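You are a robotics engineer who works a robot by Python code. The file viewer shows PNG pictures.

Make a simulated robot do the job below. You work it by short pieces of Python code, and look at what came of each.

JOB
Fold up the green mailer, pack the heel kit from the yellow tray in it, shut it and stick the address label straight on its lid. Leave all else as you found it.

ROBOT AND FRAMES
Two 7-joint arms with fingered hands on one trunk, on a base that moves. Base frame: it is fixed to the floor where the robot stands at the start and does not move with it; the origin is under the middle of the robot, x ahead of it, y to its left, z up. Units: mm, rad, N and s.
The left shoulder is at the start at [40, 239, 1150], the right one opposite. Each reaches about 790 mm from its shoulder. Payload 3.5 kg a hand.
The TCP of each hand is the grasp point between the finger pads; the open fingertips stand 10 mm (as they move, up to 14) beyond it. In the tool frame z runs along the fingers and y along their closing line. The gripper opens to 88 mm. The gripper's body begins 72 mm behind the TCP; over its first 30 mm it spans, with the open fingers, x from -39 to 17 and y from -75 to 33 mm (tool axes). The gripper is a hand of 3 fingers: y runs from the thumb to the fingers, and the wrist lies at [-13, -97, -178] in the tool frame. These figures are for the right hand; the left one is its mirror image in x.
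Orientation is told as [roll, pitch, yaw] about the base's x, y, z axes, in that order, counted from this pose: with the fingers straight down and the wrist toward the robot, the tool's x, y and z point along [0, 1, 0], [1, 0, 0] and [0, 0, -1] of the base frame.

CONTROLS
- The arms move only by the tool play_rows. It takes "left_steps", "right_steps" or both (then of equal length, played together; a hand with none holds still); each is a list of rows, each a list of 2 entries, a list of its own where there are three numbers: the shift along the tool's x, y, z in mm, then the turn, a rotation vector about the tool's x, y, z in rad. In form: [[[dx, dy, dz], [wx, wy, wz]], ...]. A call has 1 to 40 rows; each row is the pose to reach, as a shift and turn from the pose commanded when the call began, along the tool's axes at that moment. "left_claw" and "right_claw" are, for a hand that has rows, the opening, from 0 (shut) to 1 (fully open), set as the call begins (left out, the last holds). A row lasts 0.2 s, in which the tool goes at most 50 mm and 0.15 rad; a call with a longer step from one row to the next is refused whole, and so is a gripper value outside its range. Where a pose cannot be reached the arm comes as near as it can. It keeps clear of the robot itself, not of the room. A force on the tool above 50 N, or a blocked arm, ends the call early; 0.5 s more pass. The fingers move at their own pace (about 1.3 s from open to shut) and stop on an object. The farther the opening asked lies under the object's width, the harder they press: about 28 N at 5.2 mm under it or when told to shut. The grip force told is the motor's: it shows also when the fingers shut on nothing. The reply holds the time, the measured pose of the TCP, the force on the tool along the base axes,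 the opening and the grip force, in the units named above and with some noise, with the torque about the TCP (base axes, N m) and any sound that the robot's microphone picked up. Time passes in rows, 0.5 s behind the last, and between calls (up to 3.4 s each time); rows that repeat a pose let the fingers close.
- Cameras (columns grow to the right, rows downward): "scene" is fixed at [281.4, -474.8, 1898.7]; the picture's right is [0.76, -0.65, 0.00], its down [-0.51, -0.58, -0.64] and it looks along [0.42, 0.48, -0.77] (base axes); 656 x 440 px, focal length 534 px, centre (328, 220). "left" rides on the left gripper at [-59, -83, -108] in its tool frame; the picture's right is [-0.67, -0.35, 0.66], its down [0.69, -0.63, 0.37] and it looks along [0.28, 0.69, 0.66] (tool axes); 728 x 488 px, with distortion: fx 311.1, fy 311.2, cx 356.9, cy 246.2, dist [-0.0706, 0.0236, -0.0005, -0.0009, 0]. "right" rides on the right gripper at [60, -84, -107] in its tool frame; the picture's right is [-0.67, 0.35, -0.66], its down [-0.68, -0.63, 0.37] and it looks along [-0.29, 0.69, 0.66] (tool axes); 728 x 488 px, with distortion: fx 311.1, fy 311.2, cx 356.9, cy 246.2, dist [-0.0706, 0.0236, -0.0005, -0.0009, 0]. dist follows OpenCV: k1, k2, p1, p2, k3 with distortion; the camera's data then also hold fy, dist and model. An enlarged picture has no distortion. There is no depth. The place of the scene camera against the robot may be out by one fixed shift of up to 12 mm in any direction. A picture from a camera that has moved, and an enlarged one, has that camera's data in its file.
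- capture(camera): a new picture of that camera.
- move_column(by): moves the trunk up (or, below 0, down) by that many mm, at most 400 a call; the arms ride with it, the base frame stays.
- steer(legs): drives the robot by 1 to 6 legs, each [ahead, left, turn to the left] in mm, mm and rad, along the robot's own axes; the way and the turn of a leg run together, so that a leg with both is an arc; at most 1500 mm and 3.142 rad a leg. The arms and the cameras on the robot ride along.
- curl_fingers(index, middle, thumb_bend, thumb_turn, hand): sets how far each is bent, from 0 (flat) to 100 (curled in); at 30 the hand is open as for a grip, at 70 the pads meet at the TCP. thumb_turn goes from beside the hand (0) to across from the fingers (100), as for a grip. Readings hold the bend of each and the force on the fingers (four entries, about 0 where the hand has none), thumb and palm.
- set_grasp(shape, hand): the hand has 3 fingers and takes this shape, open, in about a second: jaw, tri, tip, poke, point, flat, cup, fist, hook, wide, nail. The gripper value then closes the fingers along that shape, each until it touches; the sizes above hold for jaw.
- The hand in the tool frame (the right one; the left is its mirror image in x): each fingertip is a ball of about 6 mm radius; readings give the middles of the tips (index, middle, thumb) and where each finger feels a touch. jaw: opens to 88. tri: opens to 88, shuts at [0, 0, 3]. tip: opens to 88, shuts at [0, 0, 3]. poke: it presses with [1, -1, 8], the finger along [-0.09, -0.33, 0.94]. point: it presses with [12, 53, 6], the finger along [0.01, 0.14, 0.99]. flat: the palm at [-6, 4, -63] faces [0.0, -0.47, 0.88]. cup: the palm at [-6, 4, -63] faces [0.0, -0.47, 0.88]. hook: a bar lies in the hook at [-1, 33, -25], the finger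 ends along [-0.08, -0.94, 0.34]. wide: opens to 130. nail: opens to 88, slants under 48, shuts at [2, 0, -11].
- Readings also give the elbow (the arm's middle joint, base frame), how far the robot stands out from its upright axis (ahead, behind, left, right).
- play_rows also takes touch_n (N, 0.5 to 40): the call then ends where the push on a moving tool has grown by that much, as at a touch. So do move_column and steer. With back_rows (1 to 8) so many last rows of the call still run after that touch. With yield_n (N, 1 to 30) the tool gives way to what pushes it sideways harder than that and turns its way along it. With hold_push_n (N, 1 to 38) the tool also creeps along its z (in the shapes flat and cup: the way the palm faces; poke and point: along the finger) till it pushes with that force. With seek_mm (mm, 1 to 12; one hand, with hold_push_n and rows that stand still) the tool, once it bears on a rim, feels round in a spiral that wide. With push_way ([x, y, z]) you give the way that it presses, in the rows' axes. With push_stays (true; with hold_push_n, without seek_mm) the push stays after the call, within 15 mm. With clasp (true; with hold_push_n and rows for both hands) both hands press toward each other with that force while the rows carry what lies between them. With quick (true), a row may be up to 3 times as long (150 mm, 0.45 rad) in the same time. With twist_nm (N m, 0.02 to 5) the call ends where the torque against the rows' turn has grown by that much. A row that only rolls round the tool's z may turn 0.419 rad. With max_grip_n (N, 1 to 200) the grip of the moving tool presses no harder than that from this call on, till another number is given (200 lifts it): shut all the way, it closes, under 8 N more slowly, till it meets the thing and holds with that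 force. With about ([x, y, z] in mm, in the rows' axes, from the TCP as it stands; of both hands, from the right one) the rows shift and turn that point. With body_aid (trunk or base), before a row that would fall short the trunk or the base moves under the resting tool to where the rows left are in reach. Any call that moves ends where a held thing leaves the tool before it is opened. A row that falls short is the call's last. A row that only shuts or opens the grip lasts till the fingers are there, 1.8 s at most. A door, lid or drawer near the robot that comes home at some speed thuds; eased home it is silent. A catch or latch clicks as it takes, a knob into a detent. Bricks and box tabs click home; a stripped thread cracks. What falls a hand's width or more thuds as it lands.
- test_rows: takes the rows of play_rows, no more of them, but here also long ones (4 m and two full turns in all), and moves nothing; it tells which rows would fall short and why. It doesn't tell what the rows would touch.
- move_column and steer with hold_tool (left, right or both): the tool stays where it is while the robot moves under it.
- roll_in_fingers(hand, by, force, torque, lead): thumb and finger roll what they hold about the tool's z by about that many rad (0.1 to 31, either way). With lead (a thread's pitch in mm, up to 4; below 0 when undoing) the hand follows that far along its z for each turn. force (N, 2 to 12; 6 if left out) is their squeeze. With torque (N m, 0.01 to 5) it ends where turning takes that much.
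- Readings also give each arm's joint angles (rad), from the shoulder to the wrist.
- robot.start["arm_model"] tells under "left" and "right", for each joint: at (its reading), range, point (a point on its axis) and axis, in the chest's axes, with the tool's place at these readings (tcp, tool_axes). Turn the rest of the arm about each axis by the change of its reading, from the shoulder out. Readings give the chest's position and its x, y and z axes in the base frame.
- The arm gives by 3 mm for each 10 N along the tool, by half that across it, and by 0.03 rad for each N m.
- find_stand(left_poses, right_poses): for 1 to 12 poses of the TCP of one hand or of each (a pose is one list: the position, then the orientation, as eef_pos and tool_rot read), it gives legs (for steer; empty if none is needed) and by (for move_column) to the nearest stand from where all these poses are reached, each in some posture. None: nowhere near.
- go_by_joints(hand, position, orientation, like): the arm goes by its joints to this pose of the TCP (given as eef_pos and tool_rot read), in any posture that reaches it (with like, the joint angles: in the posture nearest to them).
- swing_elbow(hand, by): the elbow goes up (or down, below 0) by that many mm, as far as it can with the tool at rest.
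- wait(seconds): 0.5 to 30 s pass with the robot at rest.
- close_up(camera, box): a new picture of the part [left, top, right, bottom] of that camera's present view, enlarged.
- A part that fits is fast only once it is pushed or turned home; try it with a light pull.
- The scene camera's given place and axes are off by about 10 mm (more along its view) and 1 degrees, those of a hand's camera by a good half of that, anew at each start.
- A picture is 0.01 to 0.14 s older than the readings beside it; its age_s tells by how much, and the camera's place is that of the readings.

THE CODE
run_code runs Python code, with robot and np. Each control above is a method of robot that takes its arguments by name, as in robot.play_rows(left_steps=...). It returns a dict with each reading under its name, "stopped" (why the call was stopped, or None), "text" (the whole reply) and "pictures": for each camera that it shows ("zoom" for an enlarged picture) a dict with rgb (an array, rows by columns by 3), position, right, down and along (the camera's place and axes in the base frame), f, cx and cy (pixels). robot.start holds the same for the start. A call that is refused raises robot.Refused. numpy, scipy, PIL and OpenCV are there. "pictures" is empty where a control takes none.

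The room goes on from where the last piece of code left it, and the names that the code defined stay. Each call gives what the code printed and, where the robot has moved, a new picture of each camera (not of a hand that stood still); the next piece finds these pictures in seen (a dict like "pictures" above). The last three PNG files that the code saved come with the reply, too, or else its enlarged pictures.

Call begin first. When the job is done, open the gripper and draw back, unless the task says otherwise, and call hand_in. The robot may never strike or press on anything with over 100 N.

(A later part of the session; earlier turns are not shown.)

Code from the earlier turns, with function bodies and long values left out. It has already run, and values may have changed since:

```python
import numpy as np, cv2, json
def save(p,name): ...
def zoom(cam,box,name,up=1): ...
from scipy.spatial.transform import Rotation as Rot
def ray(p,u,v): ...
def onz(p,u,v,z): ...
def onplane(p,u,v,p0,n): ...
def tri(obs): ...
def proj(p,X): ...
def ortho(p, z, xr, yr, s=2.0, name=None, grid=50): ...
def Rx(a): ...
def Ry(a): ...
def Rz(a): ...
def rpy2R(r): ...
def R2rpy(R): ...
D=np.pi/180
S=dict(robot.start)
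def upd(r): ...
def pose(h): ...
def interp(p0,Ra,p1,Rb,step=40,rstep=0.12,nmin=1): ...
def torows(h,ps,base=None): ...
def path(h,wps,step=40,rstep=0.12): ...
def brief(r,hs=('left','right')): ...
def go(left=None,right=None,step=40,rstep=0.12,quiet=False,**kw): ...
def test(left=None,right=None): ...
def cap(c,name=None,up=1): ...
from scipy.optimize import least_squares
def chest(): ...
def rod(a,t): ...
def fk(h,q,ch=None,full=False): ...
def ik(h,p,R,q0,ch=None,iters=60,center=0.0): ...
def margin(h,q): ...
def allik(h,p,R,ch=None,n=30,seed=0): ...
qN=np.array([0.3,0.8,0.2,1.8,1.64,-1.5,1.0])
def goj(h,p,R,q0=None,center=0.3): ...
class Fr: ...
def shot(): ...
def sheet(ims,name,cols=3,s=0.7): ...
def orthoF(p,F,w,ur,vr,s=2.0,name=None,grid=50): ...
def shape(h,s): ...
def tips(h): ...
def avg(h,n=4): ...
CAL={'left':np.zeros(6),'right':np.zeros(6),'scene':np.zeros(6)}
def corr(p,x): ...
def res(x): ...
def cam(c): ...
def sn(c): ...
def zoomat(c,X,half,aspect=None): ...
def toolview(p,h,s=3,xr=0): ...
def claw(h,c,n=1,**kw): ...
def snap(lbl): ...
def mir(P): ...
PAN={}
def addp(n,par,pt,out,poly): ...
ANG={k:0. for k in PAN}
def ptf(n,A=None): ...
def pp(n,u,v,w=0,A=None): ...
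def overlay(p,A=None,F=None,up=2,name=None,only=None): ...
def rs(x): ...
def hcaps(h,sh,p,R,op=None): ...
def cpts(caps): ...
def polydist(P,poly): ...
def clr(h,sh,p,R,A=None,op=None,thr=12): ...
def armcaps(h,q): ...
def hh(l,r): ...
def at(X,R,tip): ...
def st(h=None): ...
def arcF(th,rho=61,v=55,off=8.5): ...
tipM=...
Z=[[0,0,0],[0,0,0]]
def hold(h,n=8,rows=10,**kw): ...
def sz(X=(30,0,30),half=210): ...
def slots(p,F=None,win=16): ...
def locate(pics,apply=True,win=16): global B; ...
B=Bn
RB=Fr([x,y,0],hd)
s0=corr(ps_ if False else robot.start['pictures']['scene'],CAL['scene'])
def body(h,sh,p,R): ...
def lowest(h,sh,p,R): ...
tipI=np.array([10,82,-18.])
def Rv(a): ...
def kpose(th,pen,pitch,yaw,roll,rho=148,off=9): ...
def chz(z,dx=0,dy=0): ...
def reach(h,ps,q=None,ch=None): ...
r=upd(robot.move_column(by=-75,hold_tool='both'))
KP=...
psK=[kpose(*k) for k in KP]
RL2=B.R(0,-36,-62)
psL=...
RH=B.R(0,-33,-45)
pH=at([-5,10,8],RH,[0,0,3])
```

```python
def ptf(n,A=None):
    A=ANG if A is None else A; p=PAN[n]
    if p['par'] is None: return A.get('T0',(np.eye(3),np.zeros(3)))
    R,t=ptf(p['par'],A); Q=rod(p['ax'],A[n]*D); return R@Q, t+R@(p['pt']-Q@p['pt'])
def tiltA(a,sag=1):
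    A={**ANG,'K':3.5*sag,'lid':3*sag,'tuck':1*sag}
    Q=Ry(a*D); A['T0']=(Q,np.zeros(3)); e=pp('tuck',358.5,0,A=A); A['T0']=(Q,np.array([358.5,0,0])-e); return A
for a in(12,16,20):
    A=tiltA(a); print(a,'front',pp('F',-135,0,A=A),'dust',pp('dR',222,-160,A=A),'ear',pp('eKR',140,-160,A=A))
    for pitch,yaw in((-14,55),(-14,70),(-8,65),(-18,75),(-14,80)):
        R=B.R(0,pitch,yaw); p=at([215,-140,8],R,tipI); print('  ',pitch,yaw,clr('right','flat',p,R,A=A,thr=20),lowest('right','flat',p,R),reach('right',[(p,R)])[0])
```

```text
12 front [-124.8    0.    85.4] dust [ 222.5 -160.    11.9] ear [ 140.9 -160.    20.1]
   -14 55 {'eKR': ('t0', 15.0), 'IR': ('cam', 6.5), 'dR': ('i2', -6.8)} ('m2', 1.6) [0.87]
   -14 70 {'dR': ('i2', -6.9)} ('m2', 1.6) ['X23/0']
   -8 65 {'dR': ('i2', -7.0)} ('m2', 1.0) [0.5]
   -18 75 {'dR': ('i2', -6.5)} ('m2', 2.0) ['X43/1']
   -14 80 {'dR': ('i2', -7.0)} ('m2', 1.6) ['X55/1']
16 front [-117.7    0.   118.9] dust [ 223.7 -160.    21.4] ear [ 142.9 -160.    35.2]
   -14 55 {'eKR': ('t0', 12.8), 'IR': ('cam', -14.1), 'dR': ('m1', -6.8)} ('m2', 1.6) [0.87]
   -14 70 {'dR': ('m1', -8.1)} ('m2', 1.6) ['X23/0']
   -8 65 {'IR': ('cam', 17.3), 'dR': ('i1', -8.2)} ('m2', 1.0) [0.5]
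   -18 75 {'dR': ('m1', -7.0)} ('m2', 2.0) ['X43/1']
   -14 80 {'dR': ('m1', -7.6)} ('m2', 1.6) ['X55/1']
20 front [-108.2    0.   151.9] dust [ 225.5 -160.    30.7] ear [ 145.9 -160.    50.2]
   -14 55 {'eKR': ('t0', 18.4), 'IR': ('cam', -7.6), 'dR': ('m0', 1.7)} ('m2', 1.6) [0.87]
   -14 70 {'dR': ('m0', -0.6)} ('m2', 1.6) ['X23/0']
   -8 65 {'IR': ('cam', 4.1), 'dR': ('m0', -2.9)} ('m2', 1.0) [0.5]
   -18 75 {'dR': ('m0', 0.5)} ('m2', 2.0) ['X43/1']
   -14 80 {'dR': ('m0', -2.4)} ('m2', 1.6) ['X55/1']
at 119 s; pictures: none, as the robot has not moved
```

```python
RK0=B.R(0,-8,65)
go(right=[(at([200,-186,50],RK0,tipI),RK0),(at([200,-186,12],RK0,tipI),RK0)],left=psL[:2],step=15)
go(left=[(at([-129,40,40],RL2,tipM),RL2),(at([-125,40,70],RL2,tipM),RL2)],step=6,quiet=True); st()
go(left=[(at([-115,40,112],RL2,tipM),RL2)],step=6,quiet=True); st()
overlay(cam('right'),tiltA(16),name='o1.png',up=1.5);
```

```text
t=122.7 stopped=None
 left: p=[301.3 390.4 735.4] rpy=[  0.2 -36.  -43.5] F=[-0.3 -0.2 -0.6] open=80.6 grip=0.1 ff=[0.0, 0.0, 0.0, 0.1, 0.1, 0.0]
 right: p=[742.5 170.7 785.9] rpy=[ 0.3 -8.1 84.1] F=[-0.2  0.7  0.9] open=0.0 grip=0.0 ff=[0.1, 0.0, 0.0, 0.0, 0.1, 0.0]
  >> left joints allow a turn about the tool's z of: [2.094, -1.047] | right joints allow a turn about the tool's z of: [0.524, -0.175]
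left B: [-158.8   91.3    7.5] rpy [  0.1 -35.8 -61.4] tips [[-141.1, 40.0, 71.8], [-121.0, 40.1, 73.7], [-180.6, 60.8, 67.6]] F [ 0.1  0.4 -0.4] ff [0.0, 0.6, 0.0, 0.0, 0.1, 0.0]
right B: [ 175.  -263.6  -18.3] rpy [ 0.3 -8.1 64.8] tips [[199.2, -189.4, 13.6], [219.4, -189.8, 9.3], [162.2, -213.0, 27.7]] F [ 0.   0.  -0.9] ff [0.1, 0.0, 0.0, 0.0, 0.0, 0.1]
left B: [-153.2   90.4   51.3] rpy [ -0.1 -35.9 -62. ] tips [[-136.0, 39.0, 115.6], [-116.2, 39.4, 118.5], [-175.3, 60.3, 111.5]] F [-1.   0.1 -0.5] ff [0.0, 0.7, 0.0, 0.1, 0.0, 0.1]
right B: [ 174.9 -263.7  -18.3] rpy [ 0.3 -8.1 64.8] tips [[199.1, -189.5, 13.6], [219.4, -189.9, 9.3], [162.2, -213.1, 27.7]] F [0.2 0.  1.4] ff [0.0, 0.1, 0.0, 0.0, 0.0, 0.0]
at 129 s; pictures: scene, right, left, o1.png
```

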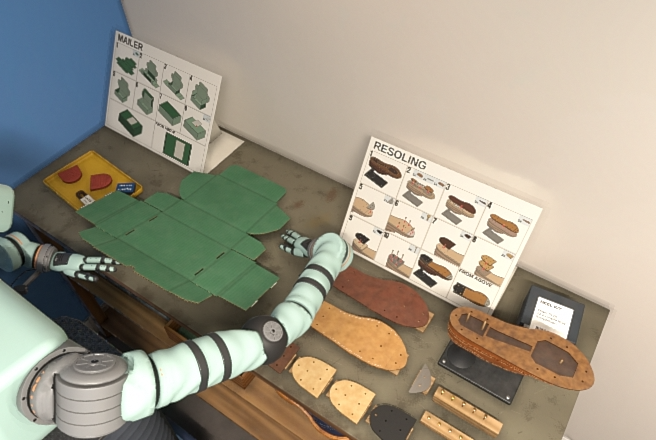

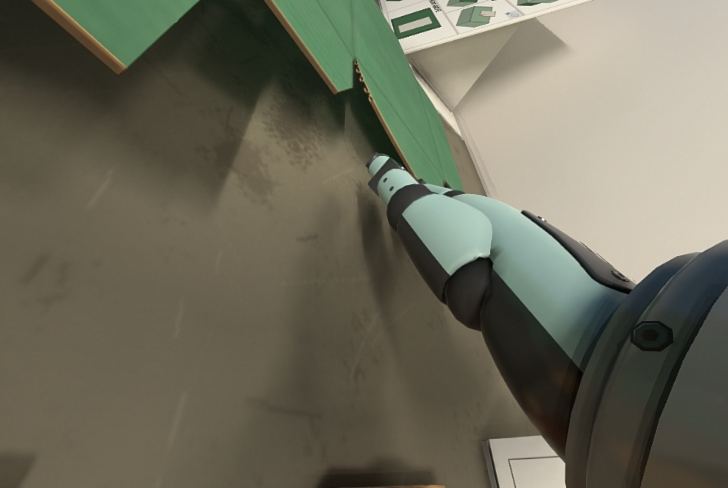

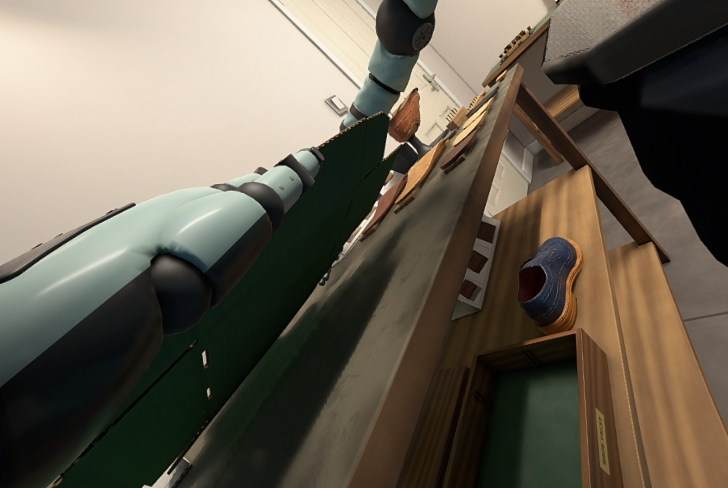

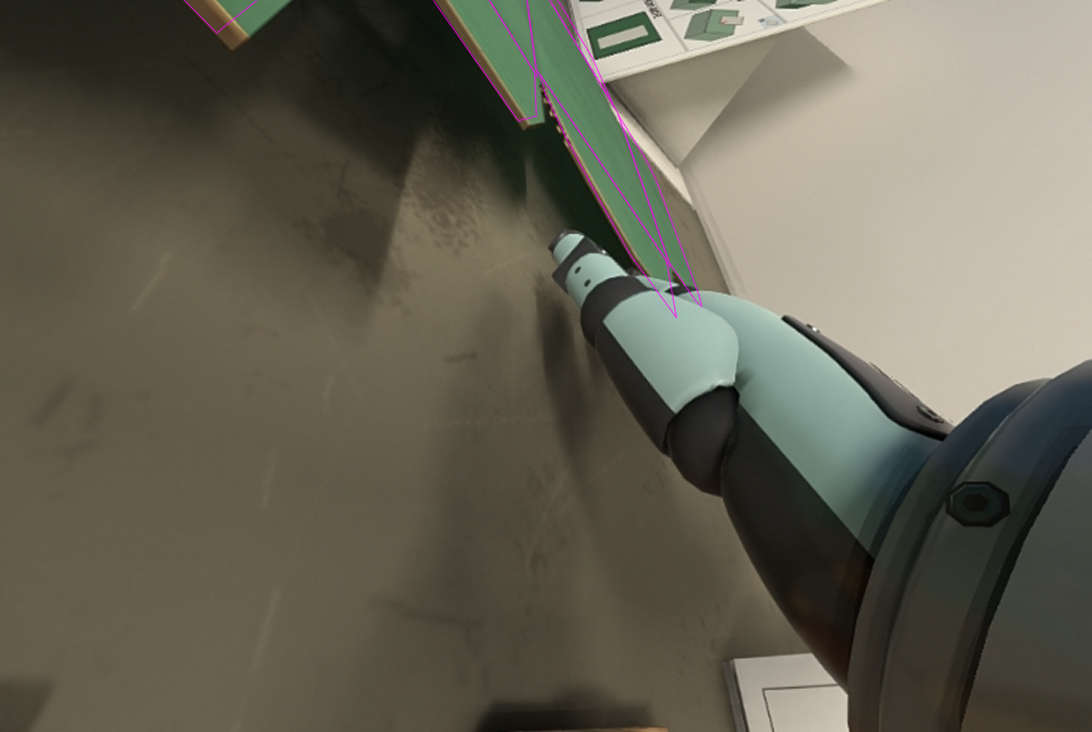

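```python
go(left=[(at([-108,40,137],RL2,tipM),RL2)],step=6,quiet=True)
go(right=[(at([203,-180,9],RK0,tipI),RK0),(at([205,-146,9],RK0,tipI),RK0)],step=4,quiet=True); st()
RK1=B.R(0,-20,63)
go(right=[(at([208,-134,30],RK1,tipI),RK1)],step=4,quiet=True); st()
overlay(cam('right'),tiltA(18.5),name='o1.png',up=1.5);overlay(sz((100,-50,40),230),tiltA(18.5),name='o2.png');
```

```text
left B: [-145.1   89.2   75.6] rpy [ -0.  -36.3 -62.2] tips [[-128.4, 38.2, 140.3], [-107.9, 37.8, 141.6], [-167.0, 59.3, 135.7]] F [ 0.1 -0.7 -0.6] ff [0.0, 0.3, 0.0, 0.1, 0.0, 0.0]
right B: [ 180.7 -220.   -20.3] rpy [ 0.2 -8.  65.3] tips [[204.2, -145.5, 11.5], [224.4, -145.7, 7.2], [167.4, -169.4, 25.6]] F [ 0.5 -0.2 -0.5] ff [0.0, 0.4, 0.0, 0.0, 0.0, 0.0]
left B: [-145.2   89.1   75.6] rpy [ -0.1 -36.3 -62.2] tips [[-128.4, 38.1, 140.4], [-108.6, 38.4, 138.6], [-167.0, 59.2, 135.8]] F [-1.5  0.1  0.7] ff [0.0, 0.4, 0.0, 0.0, 0.0, 0.0]
right B: [ 185.7 -202.7  -13.6] rpy [ -0.2 -20.1  63. ] tips [[208.2, -136.5, 33.6], [228.7, -136.9, 31.2], [169.5, -160.8, 39.5]] F [ 0.1 -0.7 -0.3] ff [0.0, 0.4, 0.0, 0.0, 0.0, 0.1]
at 135 s; pictures: scene, right, left, o1.png, o2.png
```

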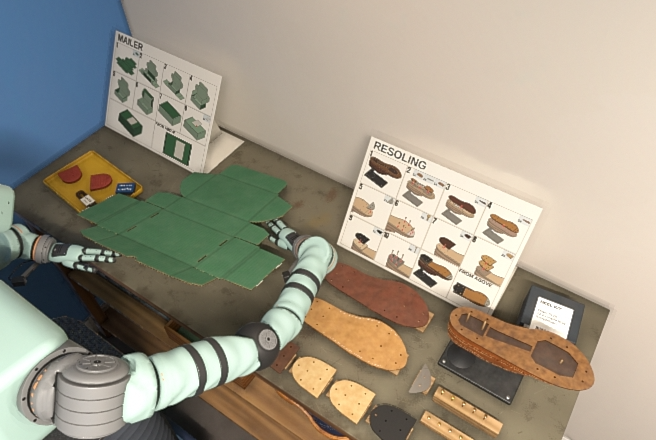

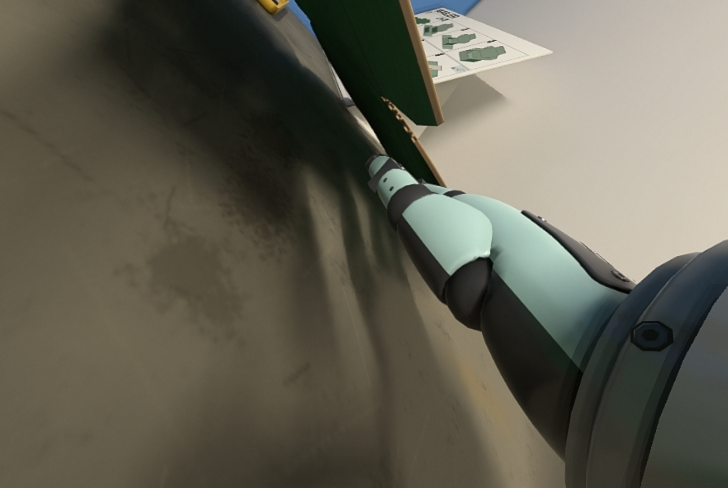

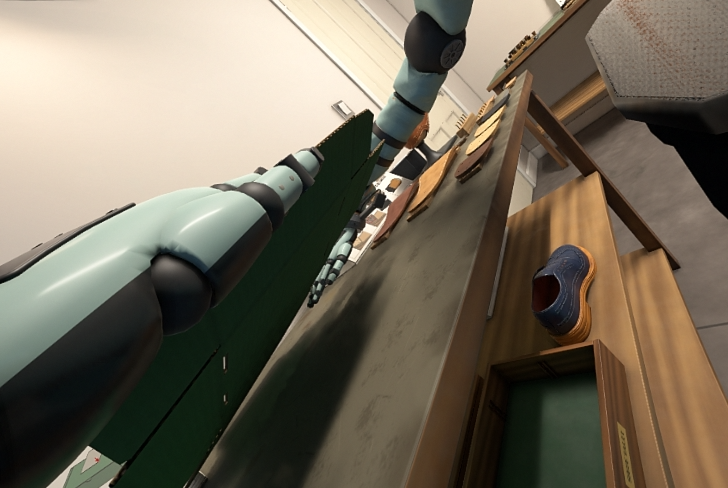

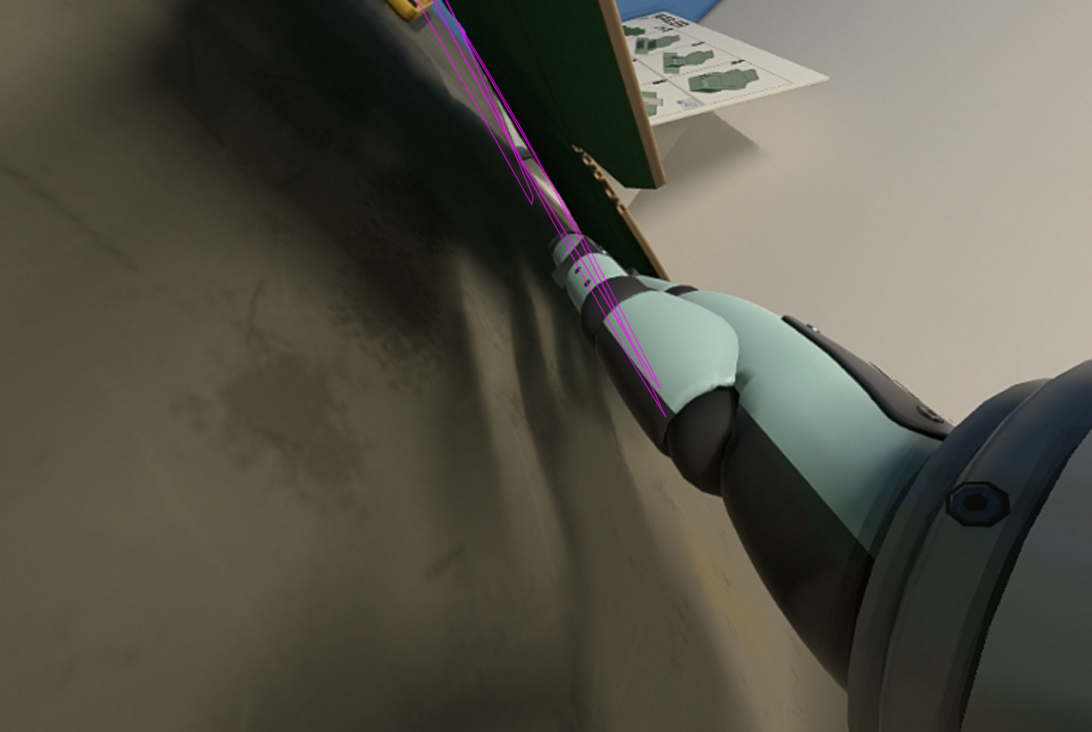

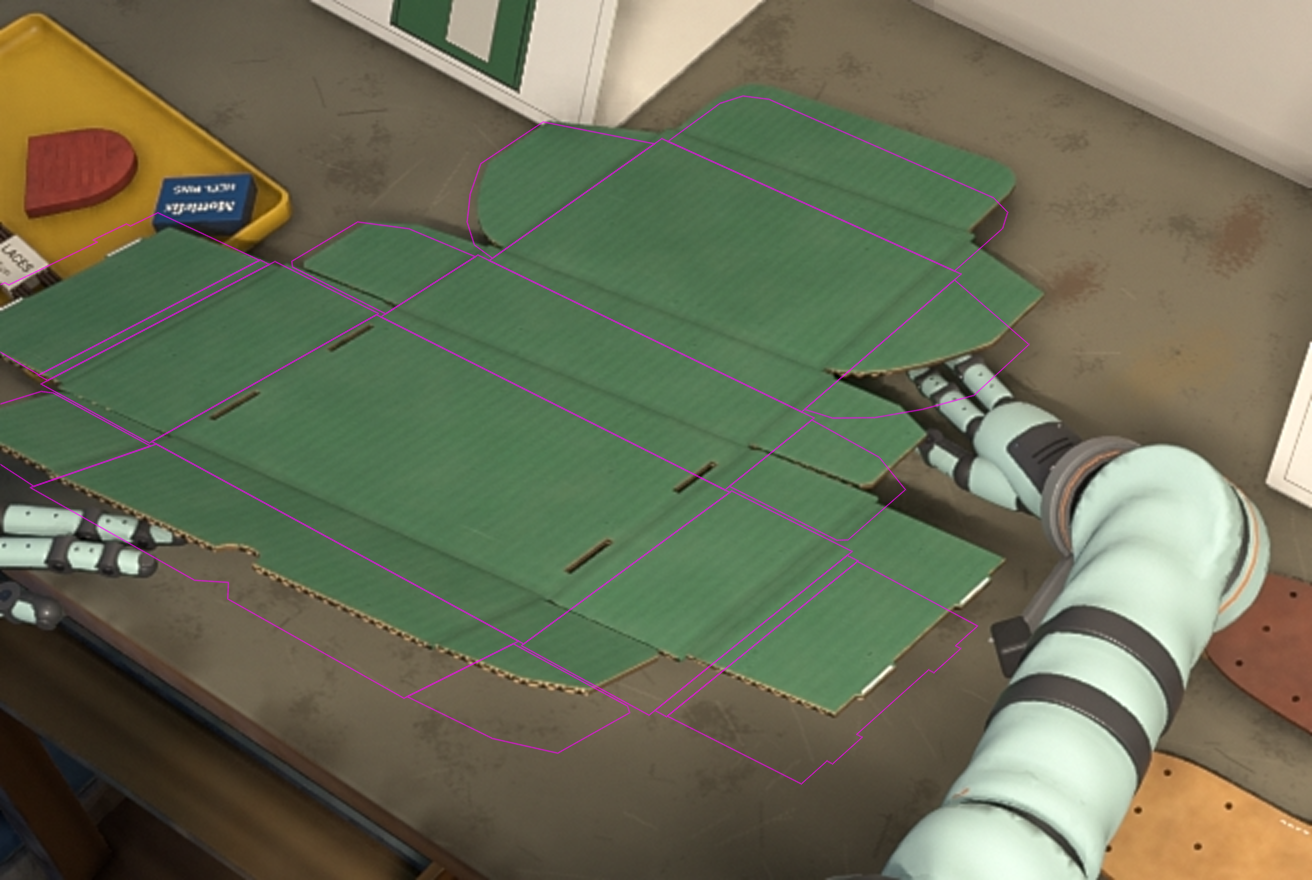

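```python
def fit(obs,free,six=False,planar=True,A0=None,up=2,prior=60):
    # obs: (picture, panel, (u,v), (px,py) in the picture enlarged by up)
    A0=dict(ANG if A0 is None else A0); A0.pop('T0',None); nb=6 if six else (3 if planar else 0)
    def mk(x):
        A=dict(A0)
        if nb==6: A['T0']=(Rot.from_rotvec(x[3:6]*D).as_matrix(),x[:3])
        elif nb==3: A['T0']=(Rz(x[2]*D),np.array([x[0],x[1],0]))
        for k,val in zip(free,x[nb:]): A[k]=val
        return A
    x0=np.r_[np.zeros(nb),[A0[k] for k in free]]
    def f(x):
        A=mk(x); o=[]
        for ob in obs:
            p,n,uv,px=ob[:4]; U=ob[4] if len(ob)>4 else up
            o+=list(proj(p,B.P(pp(n,*uv,A=A)))[0]-((np.array(px)+.5)/U-.5))
        return np.r_[o,(x-x0)/prior]
    s=least_squares(f,x0); print('base',s.x[:nb],{k:round(float(v),1) for k,v in zip(free,s.x[nb:])},'res',np.abs(s.fun[:2*len(obs)]).reshape(-1,2).max(1))
    return mk(s.x)
def adopt(A):
    global B
    if 'T0' in A:
        R,t=A['T0']; B=Fr(B.P(t[0],t[1],0),B.yaw+np.arctan2(R[1,0],R[0,0]))
    for k in PAN: ANG[k]=float(A[k])
    print(B.o,round(B.yaw/D,2),{k:round(v) for k,v in ANG.items() if abs(v)>0.5})
z=sz((100,-50,40),230)
A=fit([(z,'base',(39,109.4),(351,338)),(z,'base',(-39,109.4),(234,406)),(z,'base',(39,-109.4),(695,477)),(z,'base',(-39,-109.4),(589,556)),(z,'IR',(68.5,-266.5),(1004,559)),(z,'IR',(-68.5,-266.5),(833,711)),(z,'dR',(262,-168),(1042,295)),(z,'IL',(68.5,266.5),(173,229)),(z,'F',(-147,-10),(255,566)),(z,'eFR',(-129,-182),(587,690)),(z,'lid',(290.5,-104.5),(975,232)),(z,'lid',(290.5,104.5),(672,129)),(z,'dL',(262,168),(548,121))],['F','K','lid'],six=True,A0=tiltA(18))
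for n,uv in[('F',(-147,40)),('dL',(262,168)),('dL',(272,140)),('tuck',(358,80)),('tuck',(358,-80)),('dR',(225,-168)),('IL',(68,266))]: print(n,uv,pp(n,*uv,A=A))
overlay(z,A,name='o2.png');
```

```text
base [23.6 -4.2 93.5 -4.6 18.9  1.6] {'F': 13.0, 'K': 3.8, 'lid': 3.1} res [0.7 1.6 0.5 0.4 0.5 0.2 0.7 0.5 1.8 0.2 1.3 1.8 1.1]
F (-147, 40) [-110.    34.9  153. ]
dL (262, 168) [269.7 168.6  14.1]
dL (272, 140) [280.6 140.9  14.1]
tuck (358, 80) [367.4  83.3   1.8]
tuck (358, -80) [373.9 -76.1  13.7]
dR (225, -168) [ 247.2 -167.1   46.8]
IL (68, 266) [ 77.1 261.8  51.6]
at 135 s; pictures: o2.png
```

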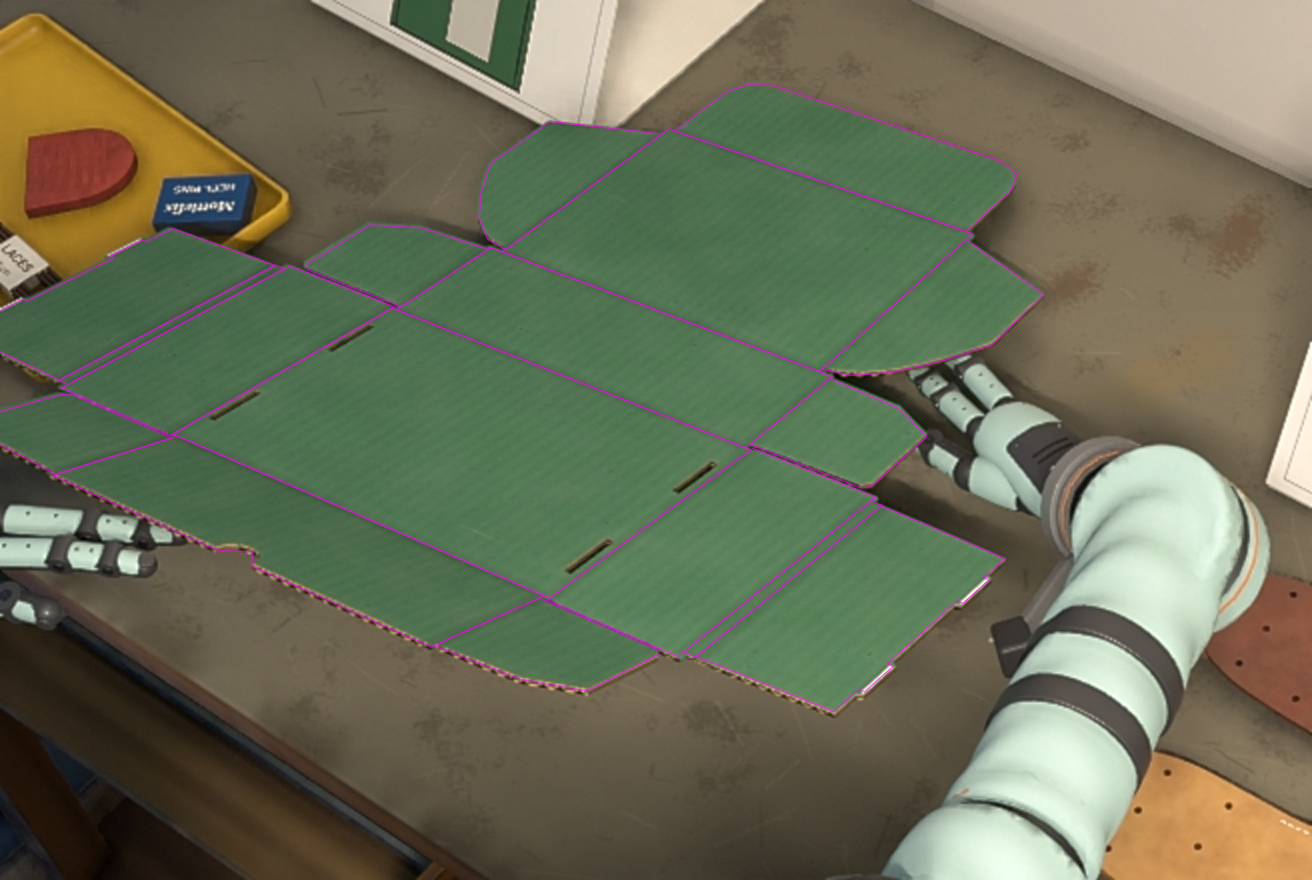

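```python
print('right cam',B.inv(cam('right')['position']))
for wps in([(-112,122),(-116,105)],[(-122,70)],[(-126,35)],[(-128,10),(-130,-10)]):
    go(left=[(at([u,38,w],RL2,tipM),RL2) for u,w in wps],step=4,quiet=True); st()
overlay(sz((100,-50,40),230),name='o2.png');
```

```text
right cam [  81.7 -277.8   67.1]
left B: [-151.8   88.    43.8] rpy [  0.2 -36.  -61.9] tips [[-134.7, 36.7, 108.2], [-114.2, 37.2, 108.6], [-173.4, 57.5, 103.7]] F [-0.2 -0.3 -0.8] ff [0.0, 0.4, 0.0, 0.0, 0.0, 0.0]
right B: [ 185.7 -203.   -13.7] rpy [ -0.2 -20.1  63. ] tips [[208.2, -136.8, 33.5], [228.7, -137.2, 31.1], [169.5, -161.1, 39.4]] F [-0.   0.5  0. ] ff [0.1, 0.2, 0.0, 0.1, 0.0, 0.0]
left B: [-161.1   89.2    8.3] rpy [  0.1 -35.8 -62.4] tips [[-144.3, 37.6, 72.5], [-123.8, 37.9, 72.9], [-182.9, 58.9, 68.2]] F [0.  0.1 0.2] ff [0.1, 0.3, 0.0, 0.0, 0.0, 0.0]
right B: [ 185.6 -202.9  -13.6] rpy [ -0.2 -20.1  63. ] tips [[208.1, -136.6, 33.6], [228.7, -137.1, 31.2], [169.4, -161.0, 39.5]] F [ 0.4 -0.4 -0.9] ff [0.0, 0.2, 0.1, 0.0, 0.0, 0.0]
left B: [-161.9   87.3  -26.2] rpy [  0.1 -36.1 -61.9] tips [[-144.8, 36.1, 38.3], [-124.3, 36.6, 38.8], [-183.5, 57.0, 33.8]] F [0.3 1.1 0.3] ff [0.0, 0.3, 0.0, 0.1, 0.0, 0.0]
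right B: [ 185.6 -202.9  -13.8] rpy [ -0.2 -20.1  63. ] tips [[208.1, -136.7, 33.4], [228.6, -137.2, 31.0], [169.4, -161.0, 39.3]] F [-0.2  0.3 -0.2] ff [0.1, 0.5, 0.0, 0.0, 0.0, 0.0]
left B: [-166.7   88.2  -70.9] rpy [  0.1 -36.  -62.2] tips [[-149.9, 36.9, -6.4], [-129.4, 37.3, -6.0], [-188.5, 58.0, -10.9]] F [-0.2  0.6  0.8] ff [0.0, 0.0, 0.0, 0.0, 0.0, 0.0]
right B: [ 185.6 -202.6  -13.8] rpy [ -0.2 -20.1  63. ] tips [[208.1, -136.4, 33.4], [229.7, -137.2, 32.0], [169.4, -160.7, 39.3]] F [-1.5 -0.9 -0.2] ff [0.1, 0.4, 0.1, 0.0, 0.0, 0.0]
at 145 s; pictures: scene, left, o2.png
```

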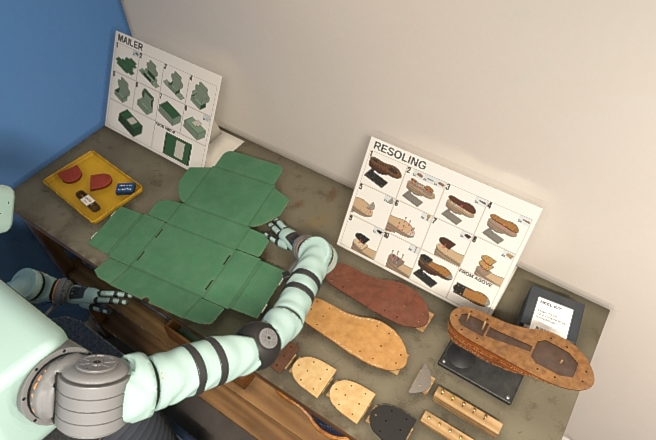

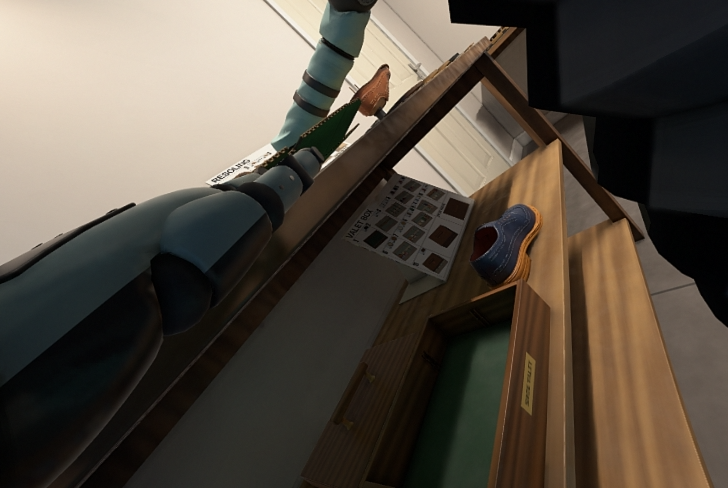

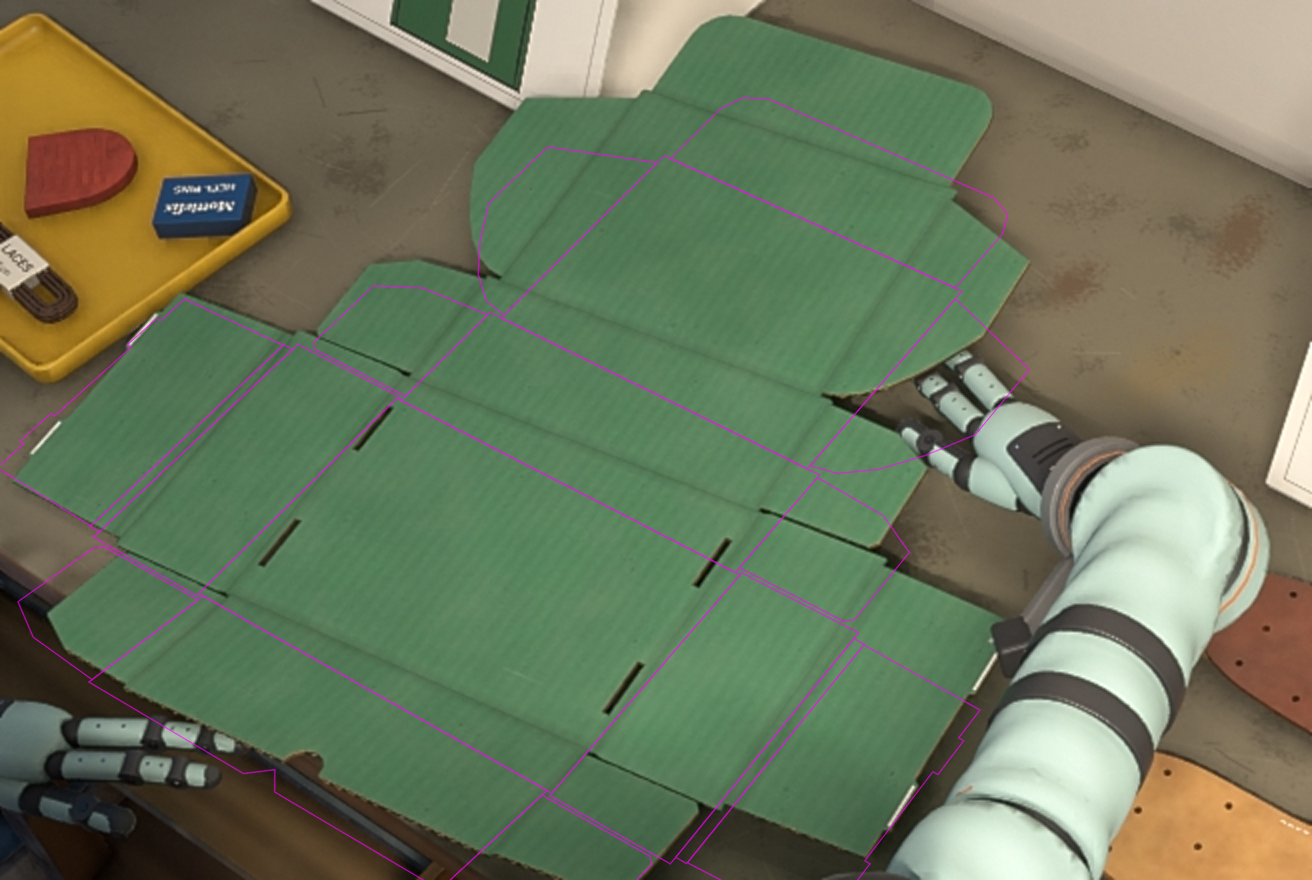

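```python
z=sz((100,-50,40),230)
A=fit([(z,'base',(39,109.4),(374,428)),(z,'base',(-39,109.4),(279,543)),(z,'base',(39,-109.4),(712,563)),(z,'base',(-39,-109.4),(624,688)),(z,'IR',(-68.5,-266.5),(866,857)),(z,'dR',(262,-168),(1028,262)),(z,'IL',(68.5,266.5),(181,294)),(z,'IL',(-68.5,266.5),(15,476)),(z,'F',(-147,-10),(320,776)),(z,'eFL',(-129,182),(48,614)),(z,'lid',(290.5,-104.5),(957,190)),(z,'lid',(290.5,104.5),(643,90)),(z,'dL',(262,168),(524,99))],['F','K','lid','dR'],six=True)
for n,uv in[('F',(-147,40)),('dL',(262,168)),('dL',(272,140)),('dR',(210,-168)),('dR',(185,-153)),('IL',(68,266)),('base',(0,0))]: print(n,uv,pp(n,*uv,A=A))
Rt,tt=A['T0']; print('right tips in lid coords',[((B.inv(t)-ptf('lid',A)[1])@ptf('lid',A)[0]).round(1) for t in tips('right')])
go(left=[(at([-165,70,-5],RL2,tipM),RL2),(at([-165,90,70],RL2,tipM),RL2)],quiet=True)
shape('left','jaw'); claw('left',0.0)
pH=at([10,0,8],RH,[0,0,3])
go(left=[(pH+B.Q@[-60,60,90],RH),(pH+[0,0,45],RH)]); st()
```

```text
base [14.2 -8.9 18.1 -3.1 -3.9  3.6] {'F': 10.8, 'K': -2.1, 'lid': 8.2, 'dR': 5.7} res [1.6 2.7 0.9 0.6 0.4 0.2 1.5 2.9 0.8 0.3 1.9 0.5 1.5]
F (-147, 40) [-134.2   22.3   19.8]
dL (262, 168) [263.5 175.8  35.8]
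dL (272, 140) [275.1 148.6  39.1]
dR (210, -168) [ 231.7 -162.    51.9]
dR (185, -153) [ 206.5 -149.    45.3]
IL (68, 266) [ 65.8 260.6   7.7]
base (0, 0) [14.2 -8.9 18.1]
right tips in lid coords [array([ 185.4, -139.7,   -6.6]), array([ 206.4, -141.7,  -11.9]), array([ 146.7, -161.9,    4.9])]
left jaw [[-5.6, 49.8, 2.3], [8.8, 52.2, 3.2], [-7.1, -43.0, 3.6]] [29.0, 28.0, 17.0, 89.0]
t=155.5 stopped=None
 left: p=[499.5 367.  861.3] rpy=[  0.4 -32.9 -25.9] F=[-0.5  1.   0.2] open=0.1 grip=0.1 ff=[0.1, 0.0, 0.0, 0.0, 0.1, 0.0]
  >> left joints allow a turn about the tool's z of: [5.934, -0.524]
left B: [10.2  1.8 57. ] rpy [  0.4 -32.9 -45.1] tips [[14.9, -9.0, 58.0], [18.3, 6.5, 54.9], [10.0, 0.9, 54.6]] F [-0.1  1.1  0.2] ff [0.1, 0.0, 0.0, 0.0, 0.1, 0.0]
right B: [ 186.  -202.9  -14.1] rpy [ -0.2 -20.1  63.1] tips [[207.8, -138.0, 31.1], [228.6, -138.6, 27.7], [169.8, -161.0, 39.0]] F [ 0.6  0.4 -0.9] ff [0.5, 0.0, 0.1, 0.0, 0.0, 0.0]
at 155 s; pictures: scene, left, 168_zoom.png
```

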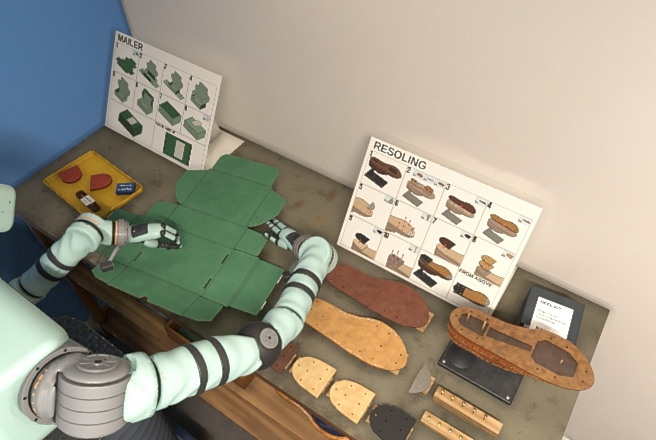

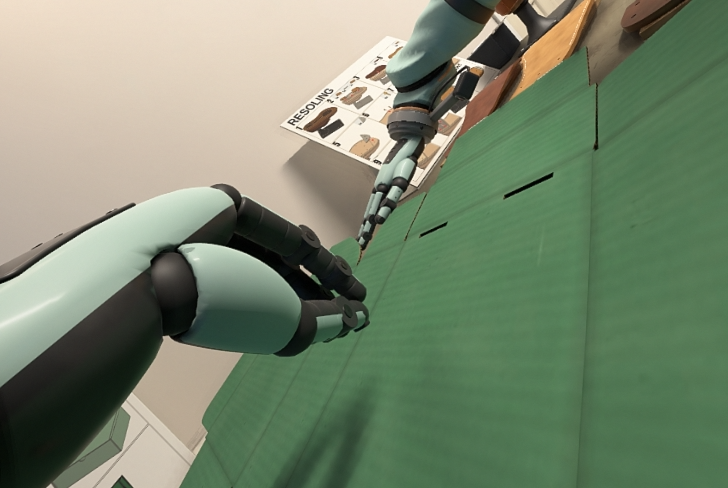

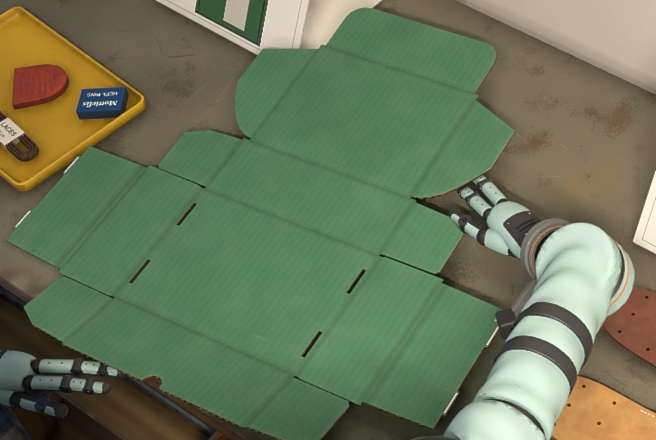

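```python
z=sz((130,-70,30),160); overlay(z,A,name='o2.png'); overlay(cam('right'),A,name='o1.png',up=1.5);
```

```text
at 155 s; pictures: o2.png, o1.png
```

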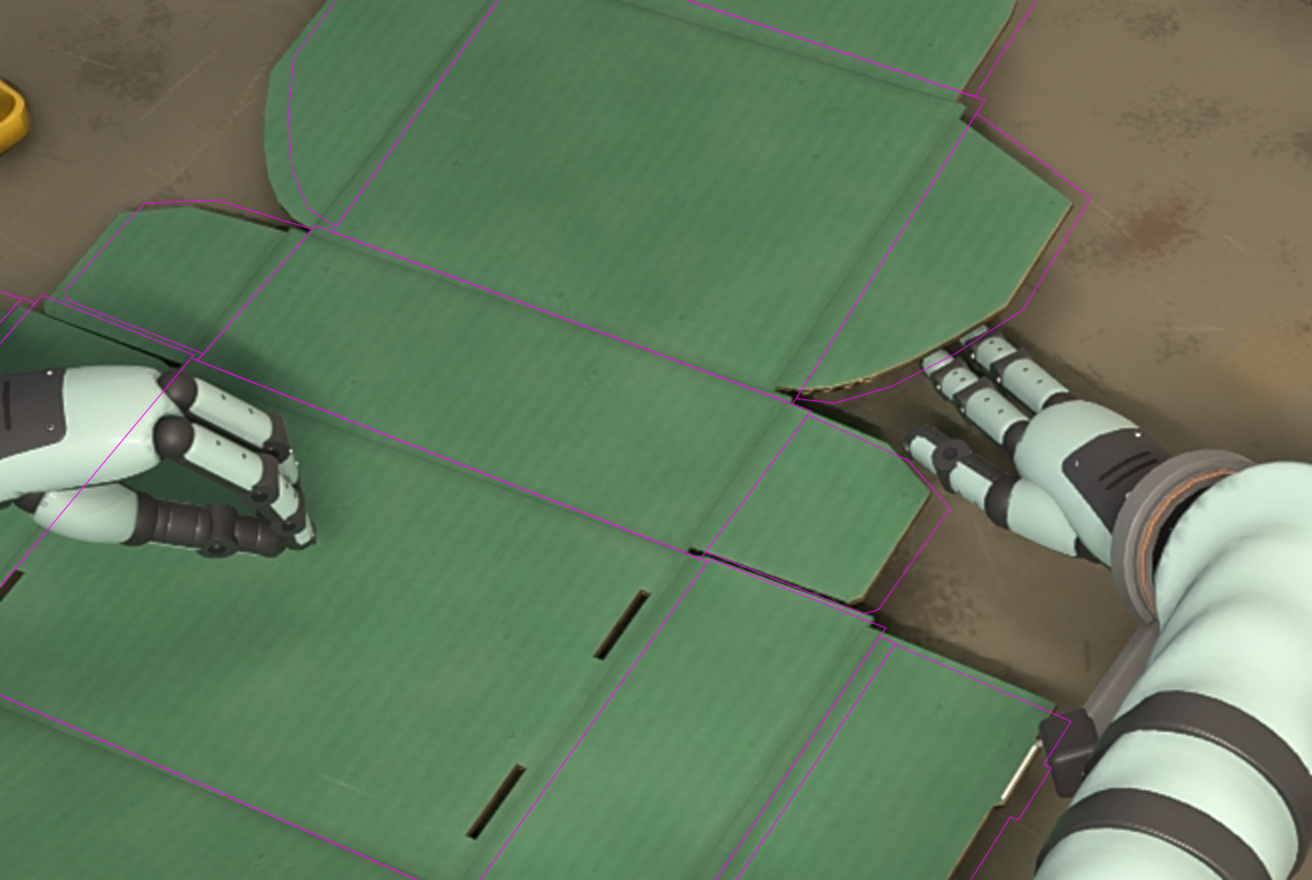

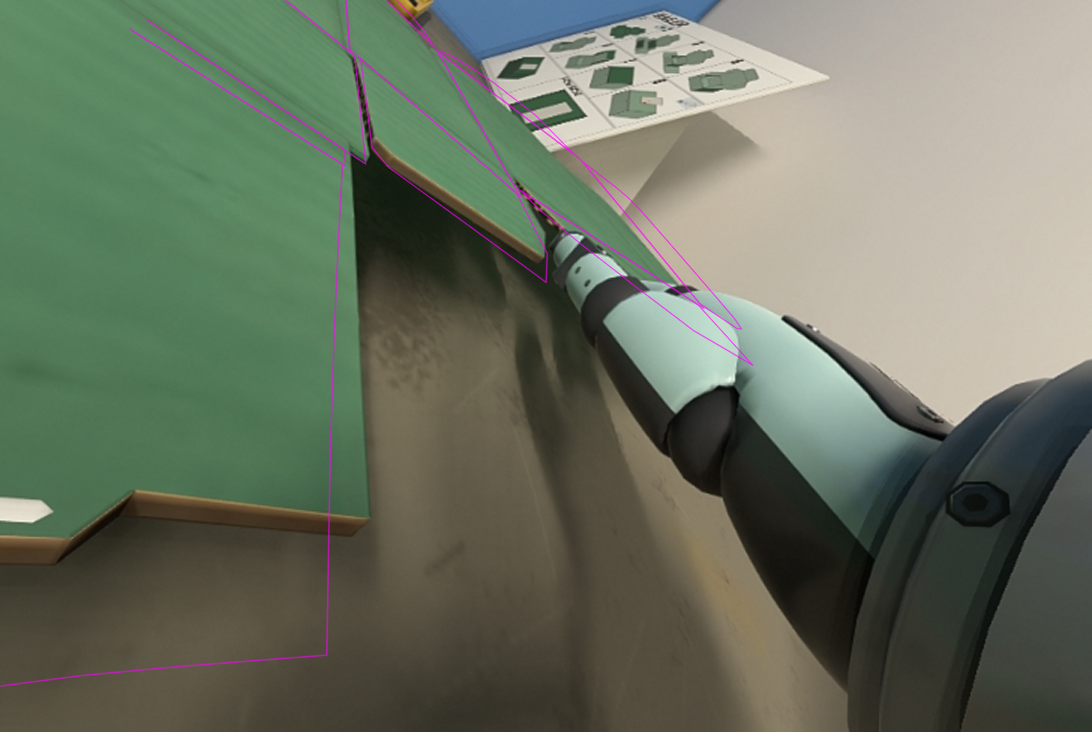

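```python
RK2=B.R(0,-25,66)
go(left=[(at([10,0,17],RH,[0,0,3]),RH)],step=14,quiet=True)
go(left=[(at([10,0,7],RH,[0,0,3]),RH)],right=[(at([222,-112,35],RK2,tipI),RK2)],step=4,quiet=True); st()
def hold(h,n=8,rows=10,**kw):
    p,R=pose(h); r=upd(robot.play_rows(**{h+'_steps':[Z]*rows},hold_push_n=n,push_stays=True,push_way=(R.T@[0,0,-1.]).tolist(),**kw)); 
    if r['stopped']: print(r['stopped'])
    st(h); return r
hold('left',16,8)
z=sz((100,-50,40),230); overlay(z,A,name='o2.png');
```

```text
left B: [ 8.8 -0.2 10.2] rpy [  0.1 -32.8 -45. ] tips [[6.0, -3.6, 9.7], [11.4, 10.2, 7.1], [15.1, -3.7, 18.5]] F [0.7 1.3 5.6] ff [0.0, 13.5, 0.1, 0.0, 0.1, 0.0]
right B: [ 204.1 -176.2  -16.8] rpy [  0.1 -24.8  65.9] tips [[222.2, -112.9, 36.1], [242.9, -112.7, 29.9], [184.2, -139.3, 38.7]] F [ 0.5 -1.9 -1.6] ff [2.4, 0.0, 0.1, 0.0, 0.0, 0.0]
left B: [8.5 0.4 6.2] rpy [  0.5 -33.1 -45.2] tips [[5.7, -3.0, 5.7], [11.6, 10.2, 4.2], [13.8, -3.8, 14.4]] F [ 1.3  1.7 16.6] ff [0.0, 26.9, 0.0, 0.0, 0.1, 0.0]
at 161 s; pictures: scene, right, left, o2.png
```

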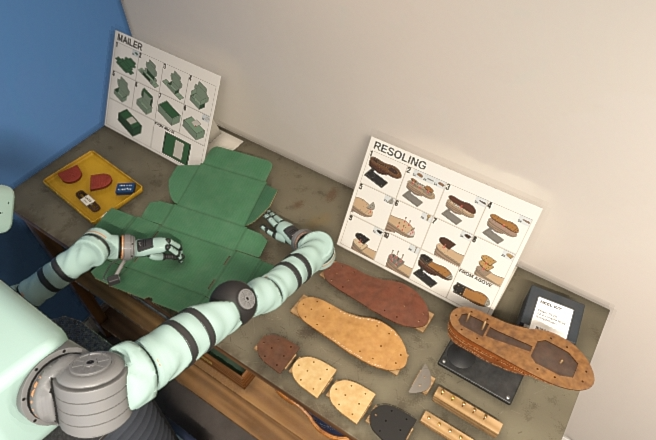

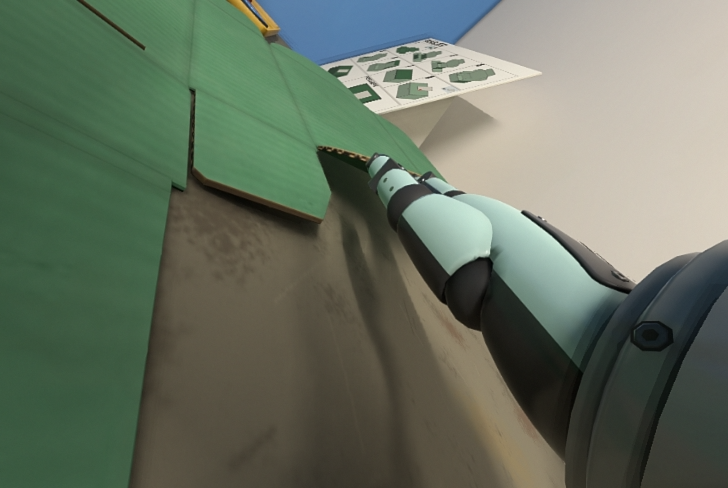

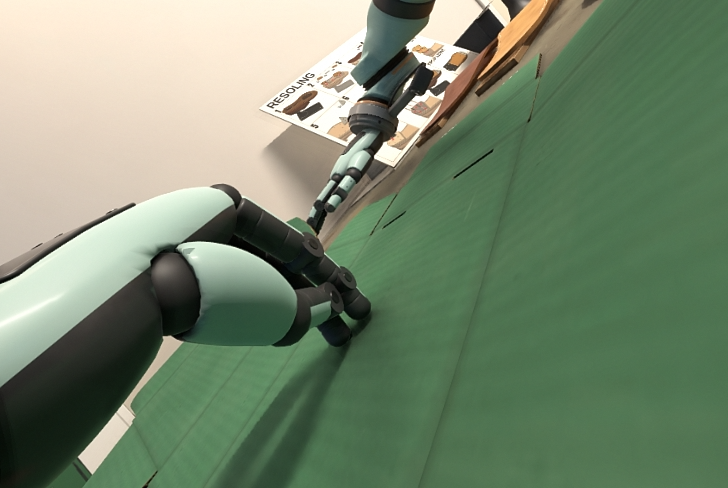

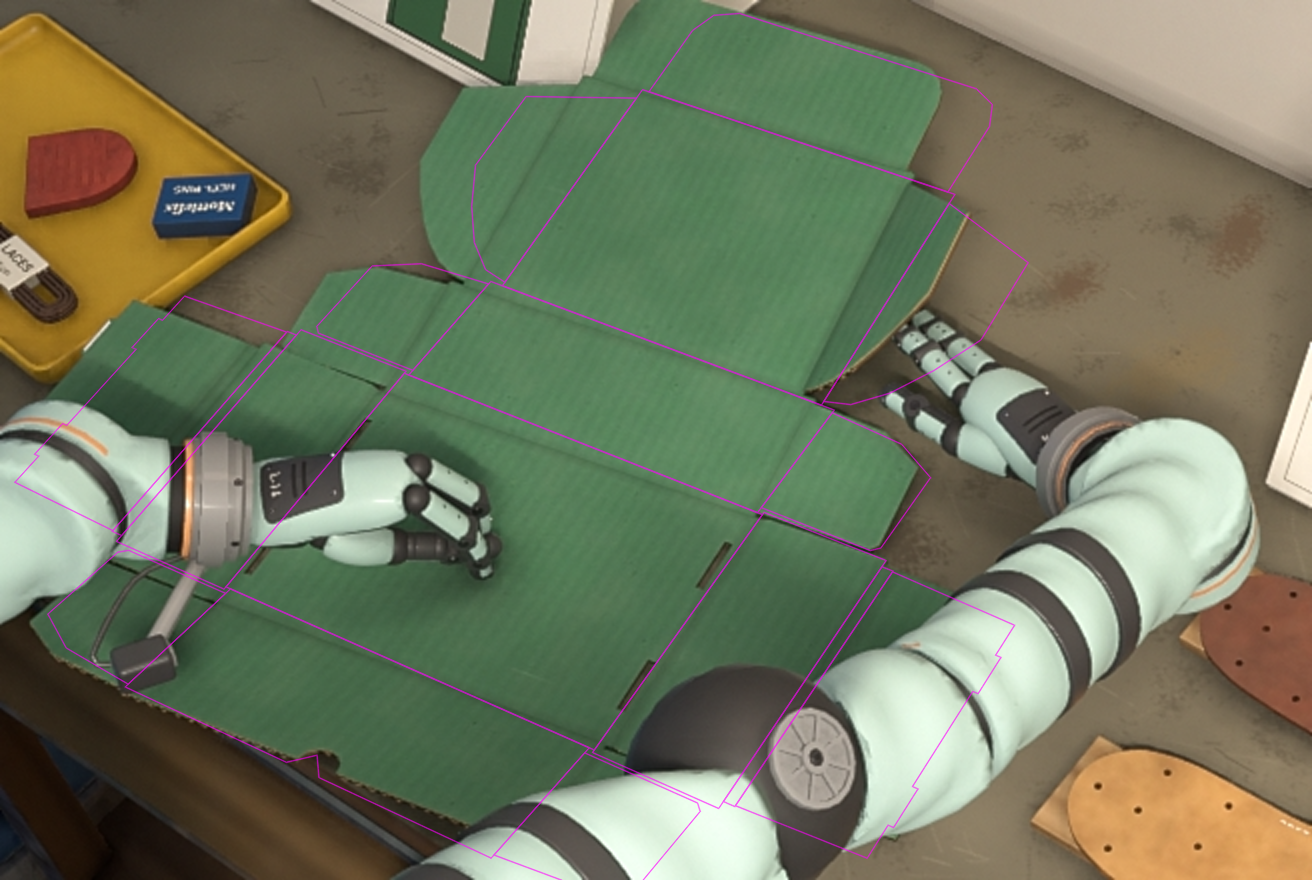

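```python
cr=cam('right')
A=fit([(z,'base',(39,-109.4),(712,565)),(z,'base',(-39,-109.4),(636,686)),(z,'base',(-39,109.4),(262,552)),(z,'dR',(262,-168),(968,213)),(z,'IL',(68.5,266.5),(132,301)),(z,'F',(-147,-10),(338,776)),(z,'eFL',(-129,182),(31,625)),(z,'lid',(290.5,-104.5),(913,177)),(z,'lid',(290.5,104.5),(583,75)),(z,'dL',(262,168),(463,88)),(z,'eKR',(129,-182),(915,465)),(z,'eKL',(129,182),(326,273))],['F','K','lid','dR'],A0={**ANG,'K':12,'lid':5,'dR':30})
adopt(A); st()
print('right tips in flap coords',[((B.inv(t)-ptf('dR')[1])@ptf('dR')[0]).round(1) for t in tips('right')])
print('right tips in lid coords',[((B.inv(t)-ptf('lid')[1])@ptf('lid')[0]).round(1) for t in tips('right')])
overlay(cr,name='o1.png',up=1.5)
a=zoom('scene',[35,140,155,235],'z2.png')
```

```text
base [18.3  4.4  8.4] {'F': 10.4, 'K': 9.7, 'lid': 3.4, 'dR': 30.7} res [1.5 2.3 2.1 0.2 7.4 2.7 0.8 1.4 1.1 0.8 0.3 0.7]
[506.4 372.1 804.3] 27.64 {'F': 10, 'K': 10, 'lid': 3, 'dR': 31}
left B: [-10.3  -2.5   6.2] rpy [  0.5 -33.1 -53.6] tips [[-13.6, -5.5, 5.7], [-5.8, 6.7, 4.2], [-5.6, -7.4, 14.4]] F [ 1.5  1.4 16.6] ff [0.0, 26.9, 0.0, 0.0, 0.1, 0.0]
right B: [ 156.4 -205.3  -17.7] rpy [  0.1 -24.6  57.4] tips [[183.6, -145.6, 36.2], [204.1, -149.0, 27.7], [142.2, -165.8, 37.8]] F [ 0.8 -2.  -1.9] ff [2.1, 0.0, 0.0, 0.0, 0.1, 0.0]
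right tips in flap coords [array([ 189.1, -147.4,   -8.3]), array([ 207.1, -143.7,  -21.2]), array([ 149.1, -170.3,   -9.2])]
right tips in lid coords [array([ 189.1, -145.6,   14.7]), array([ 207.1, -149. ,    1.8]), array([ 149.1, -165.8,   25.6])]
at 161 s; pictures: o1.png, z2.png
```

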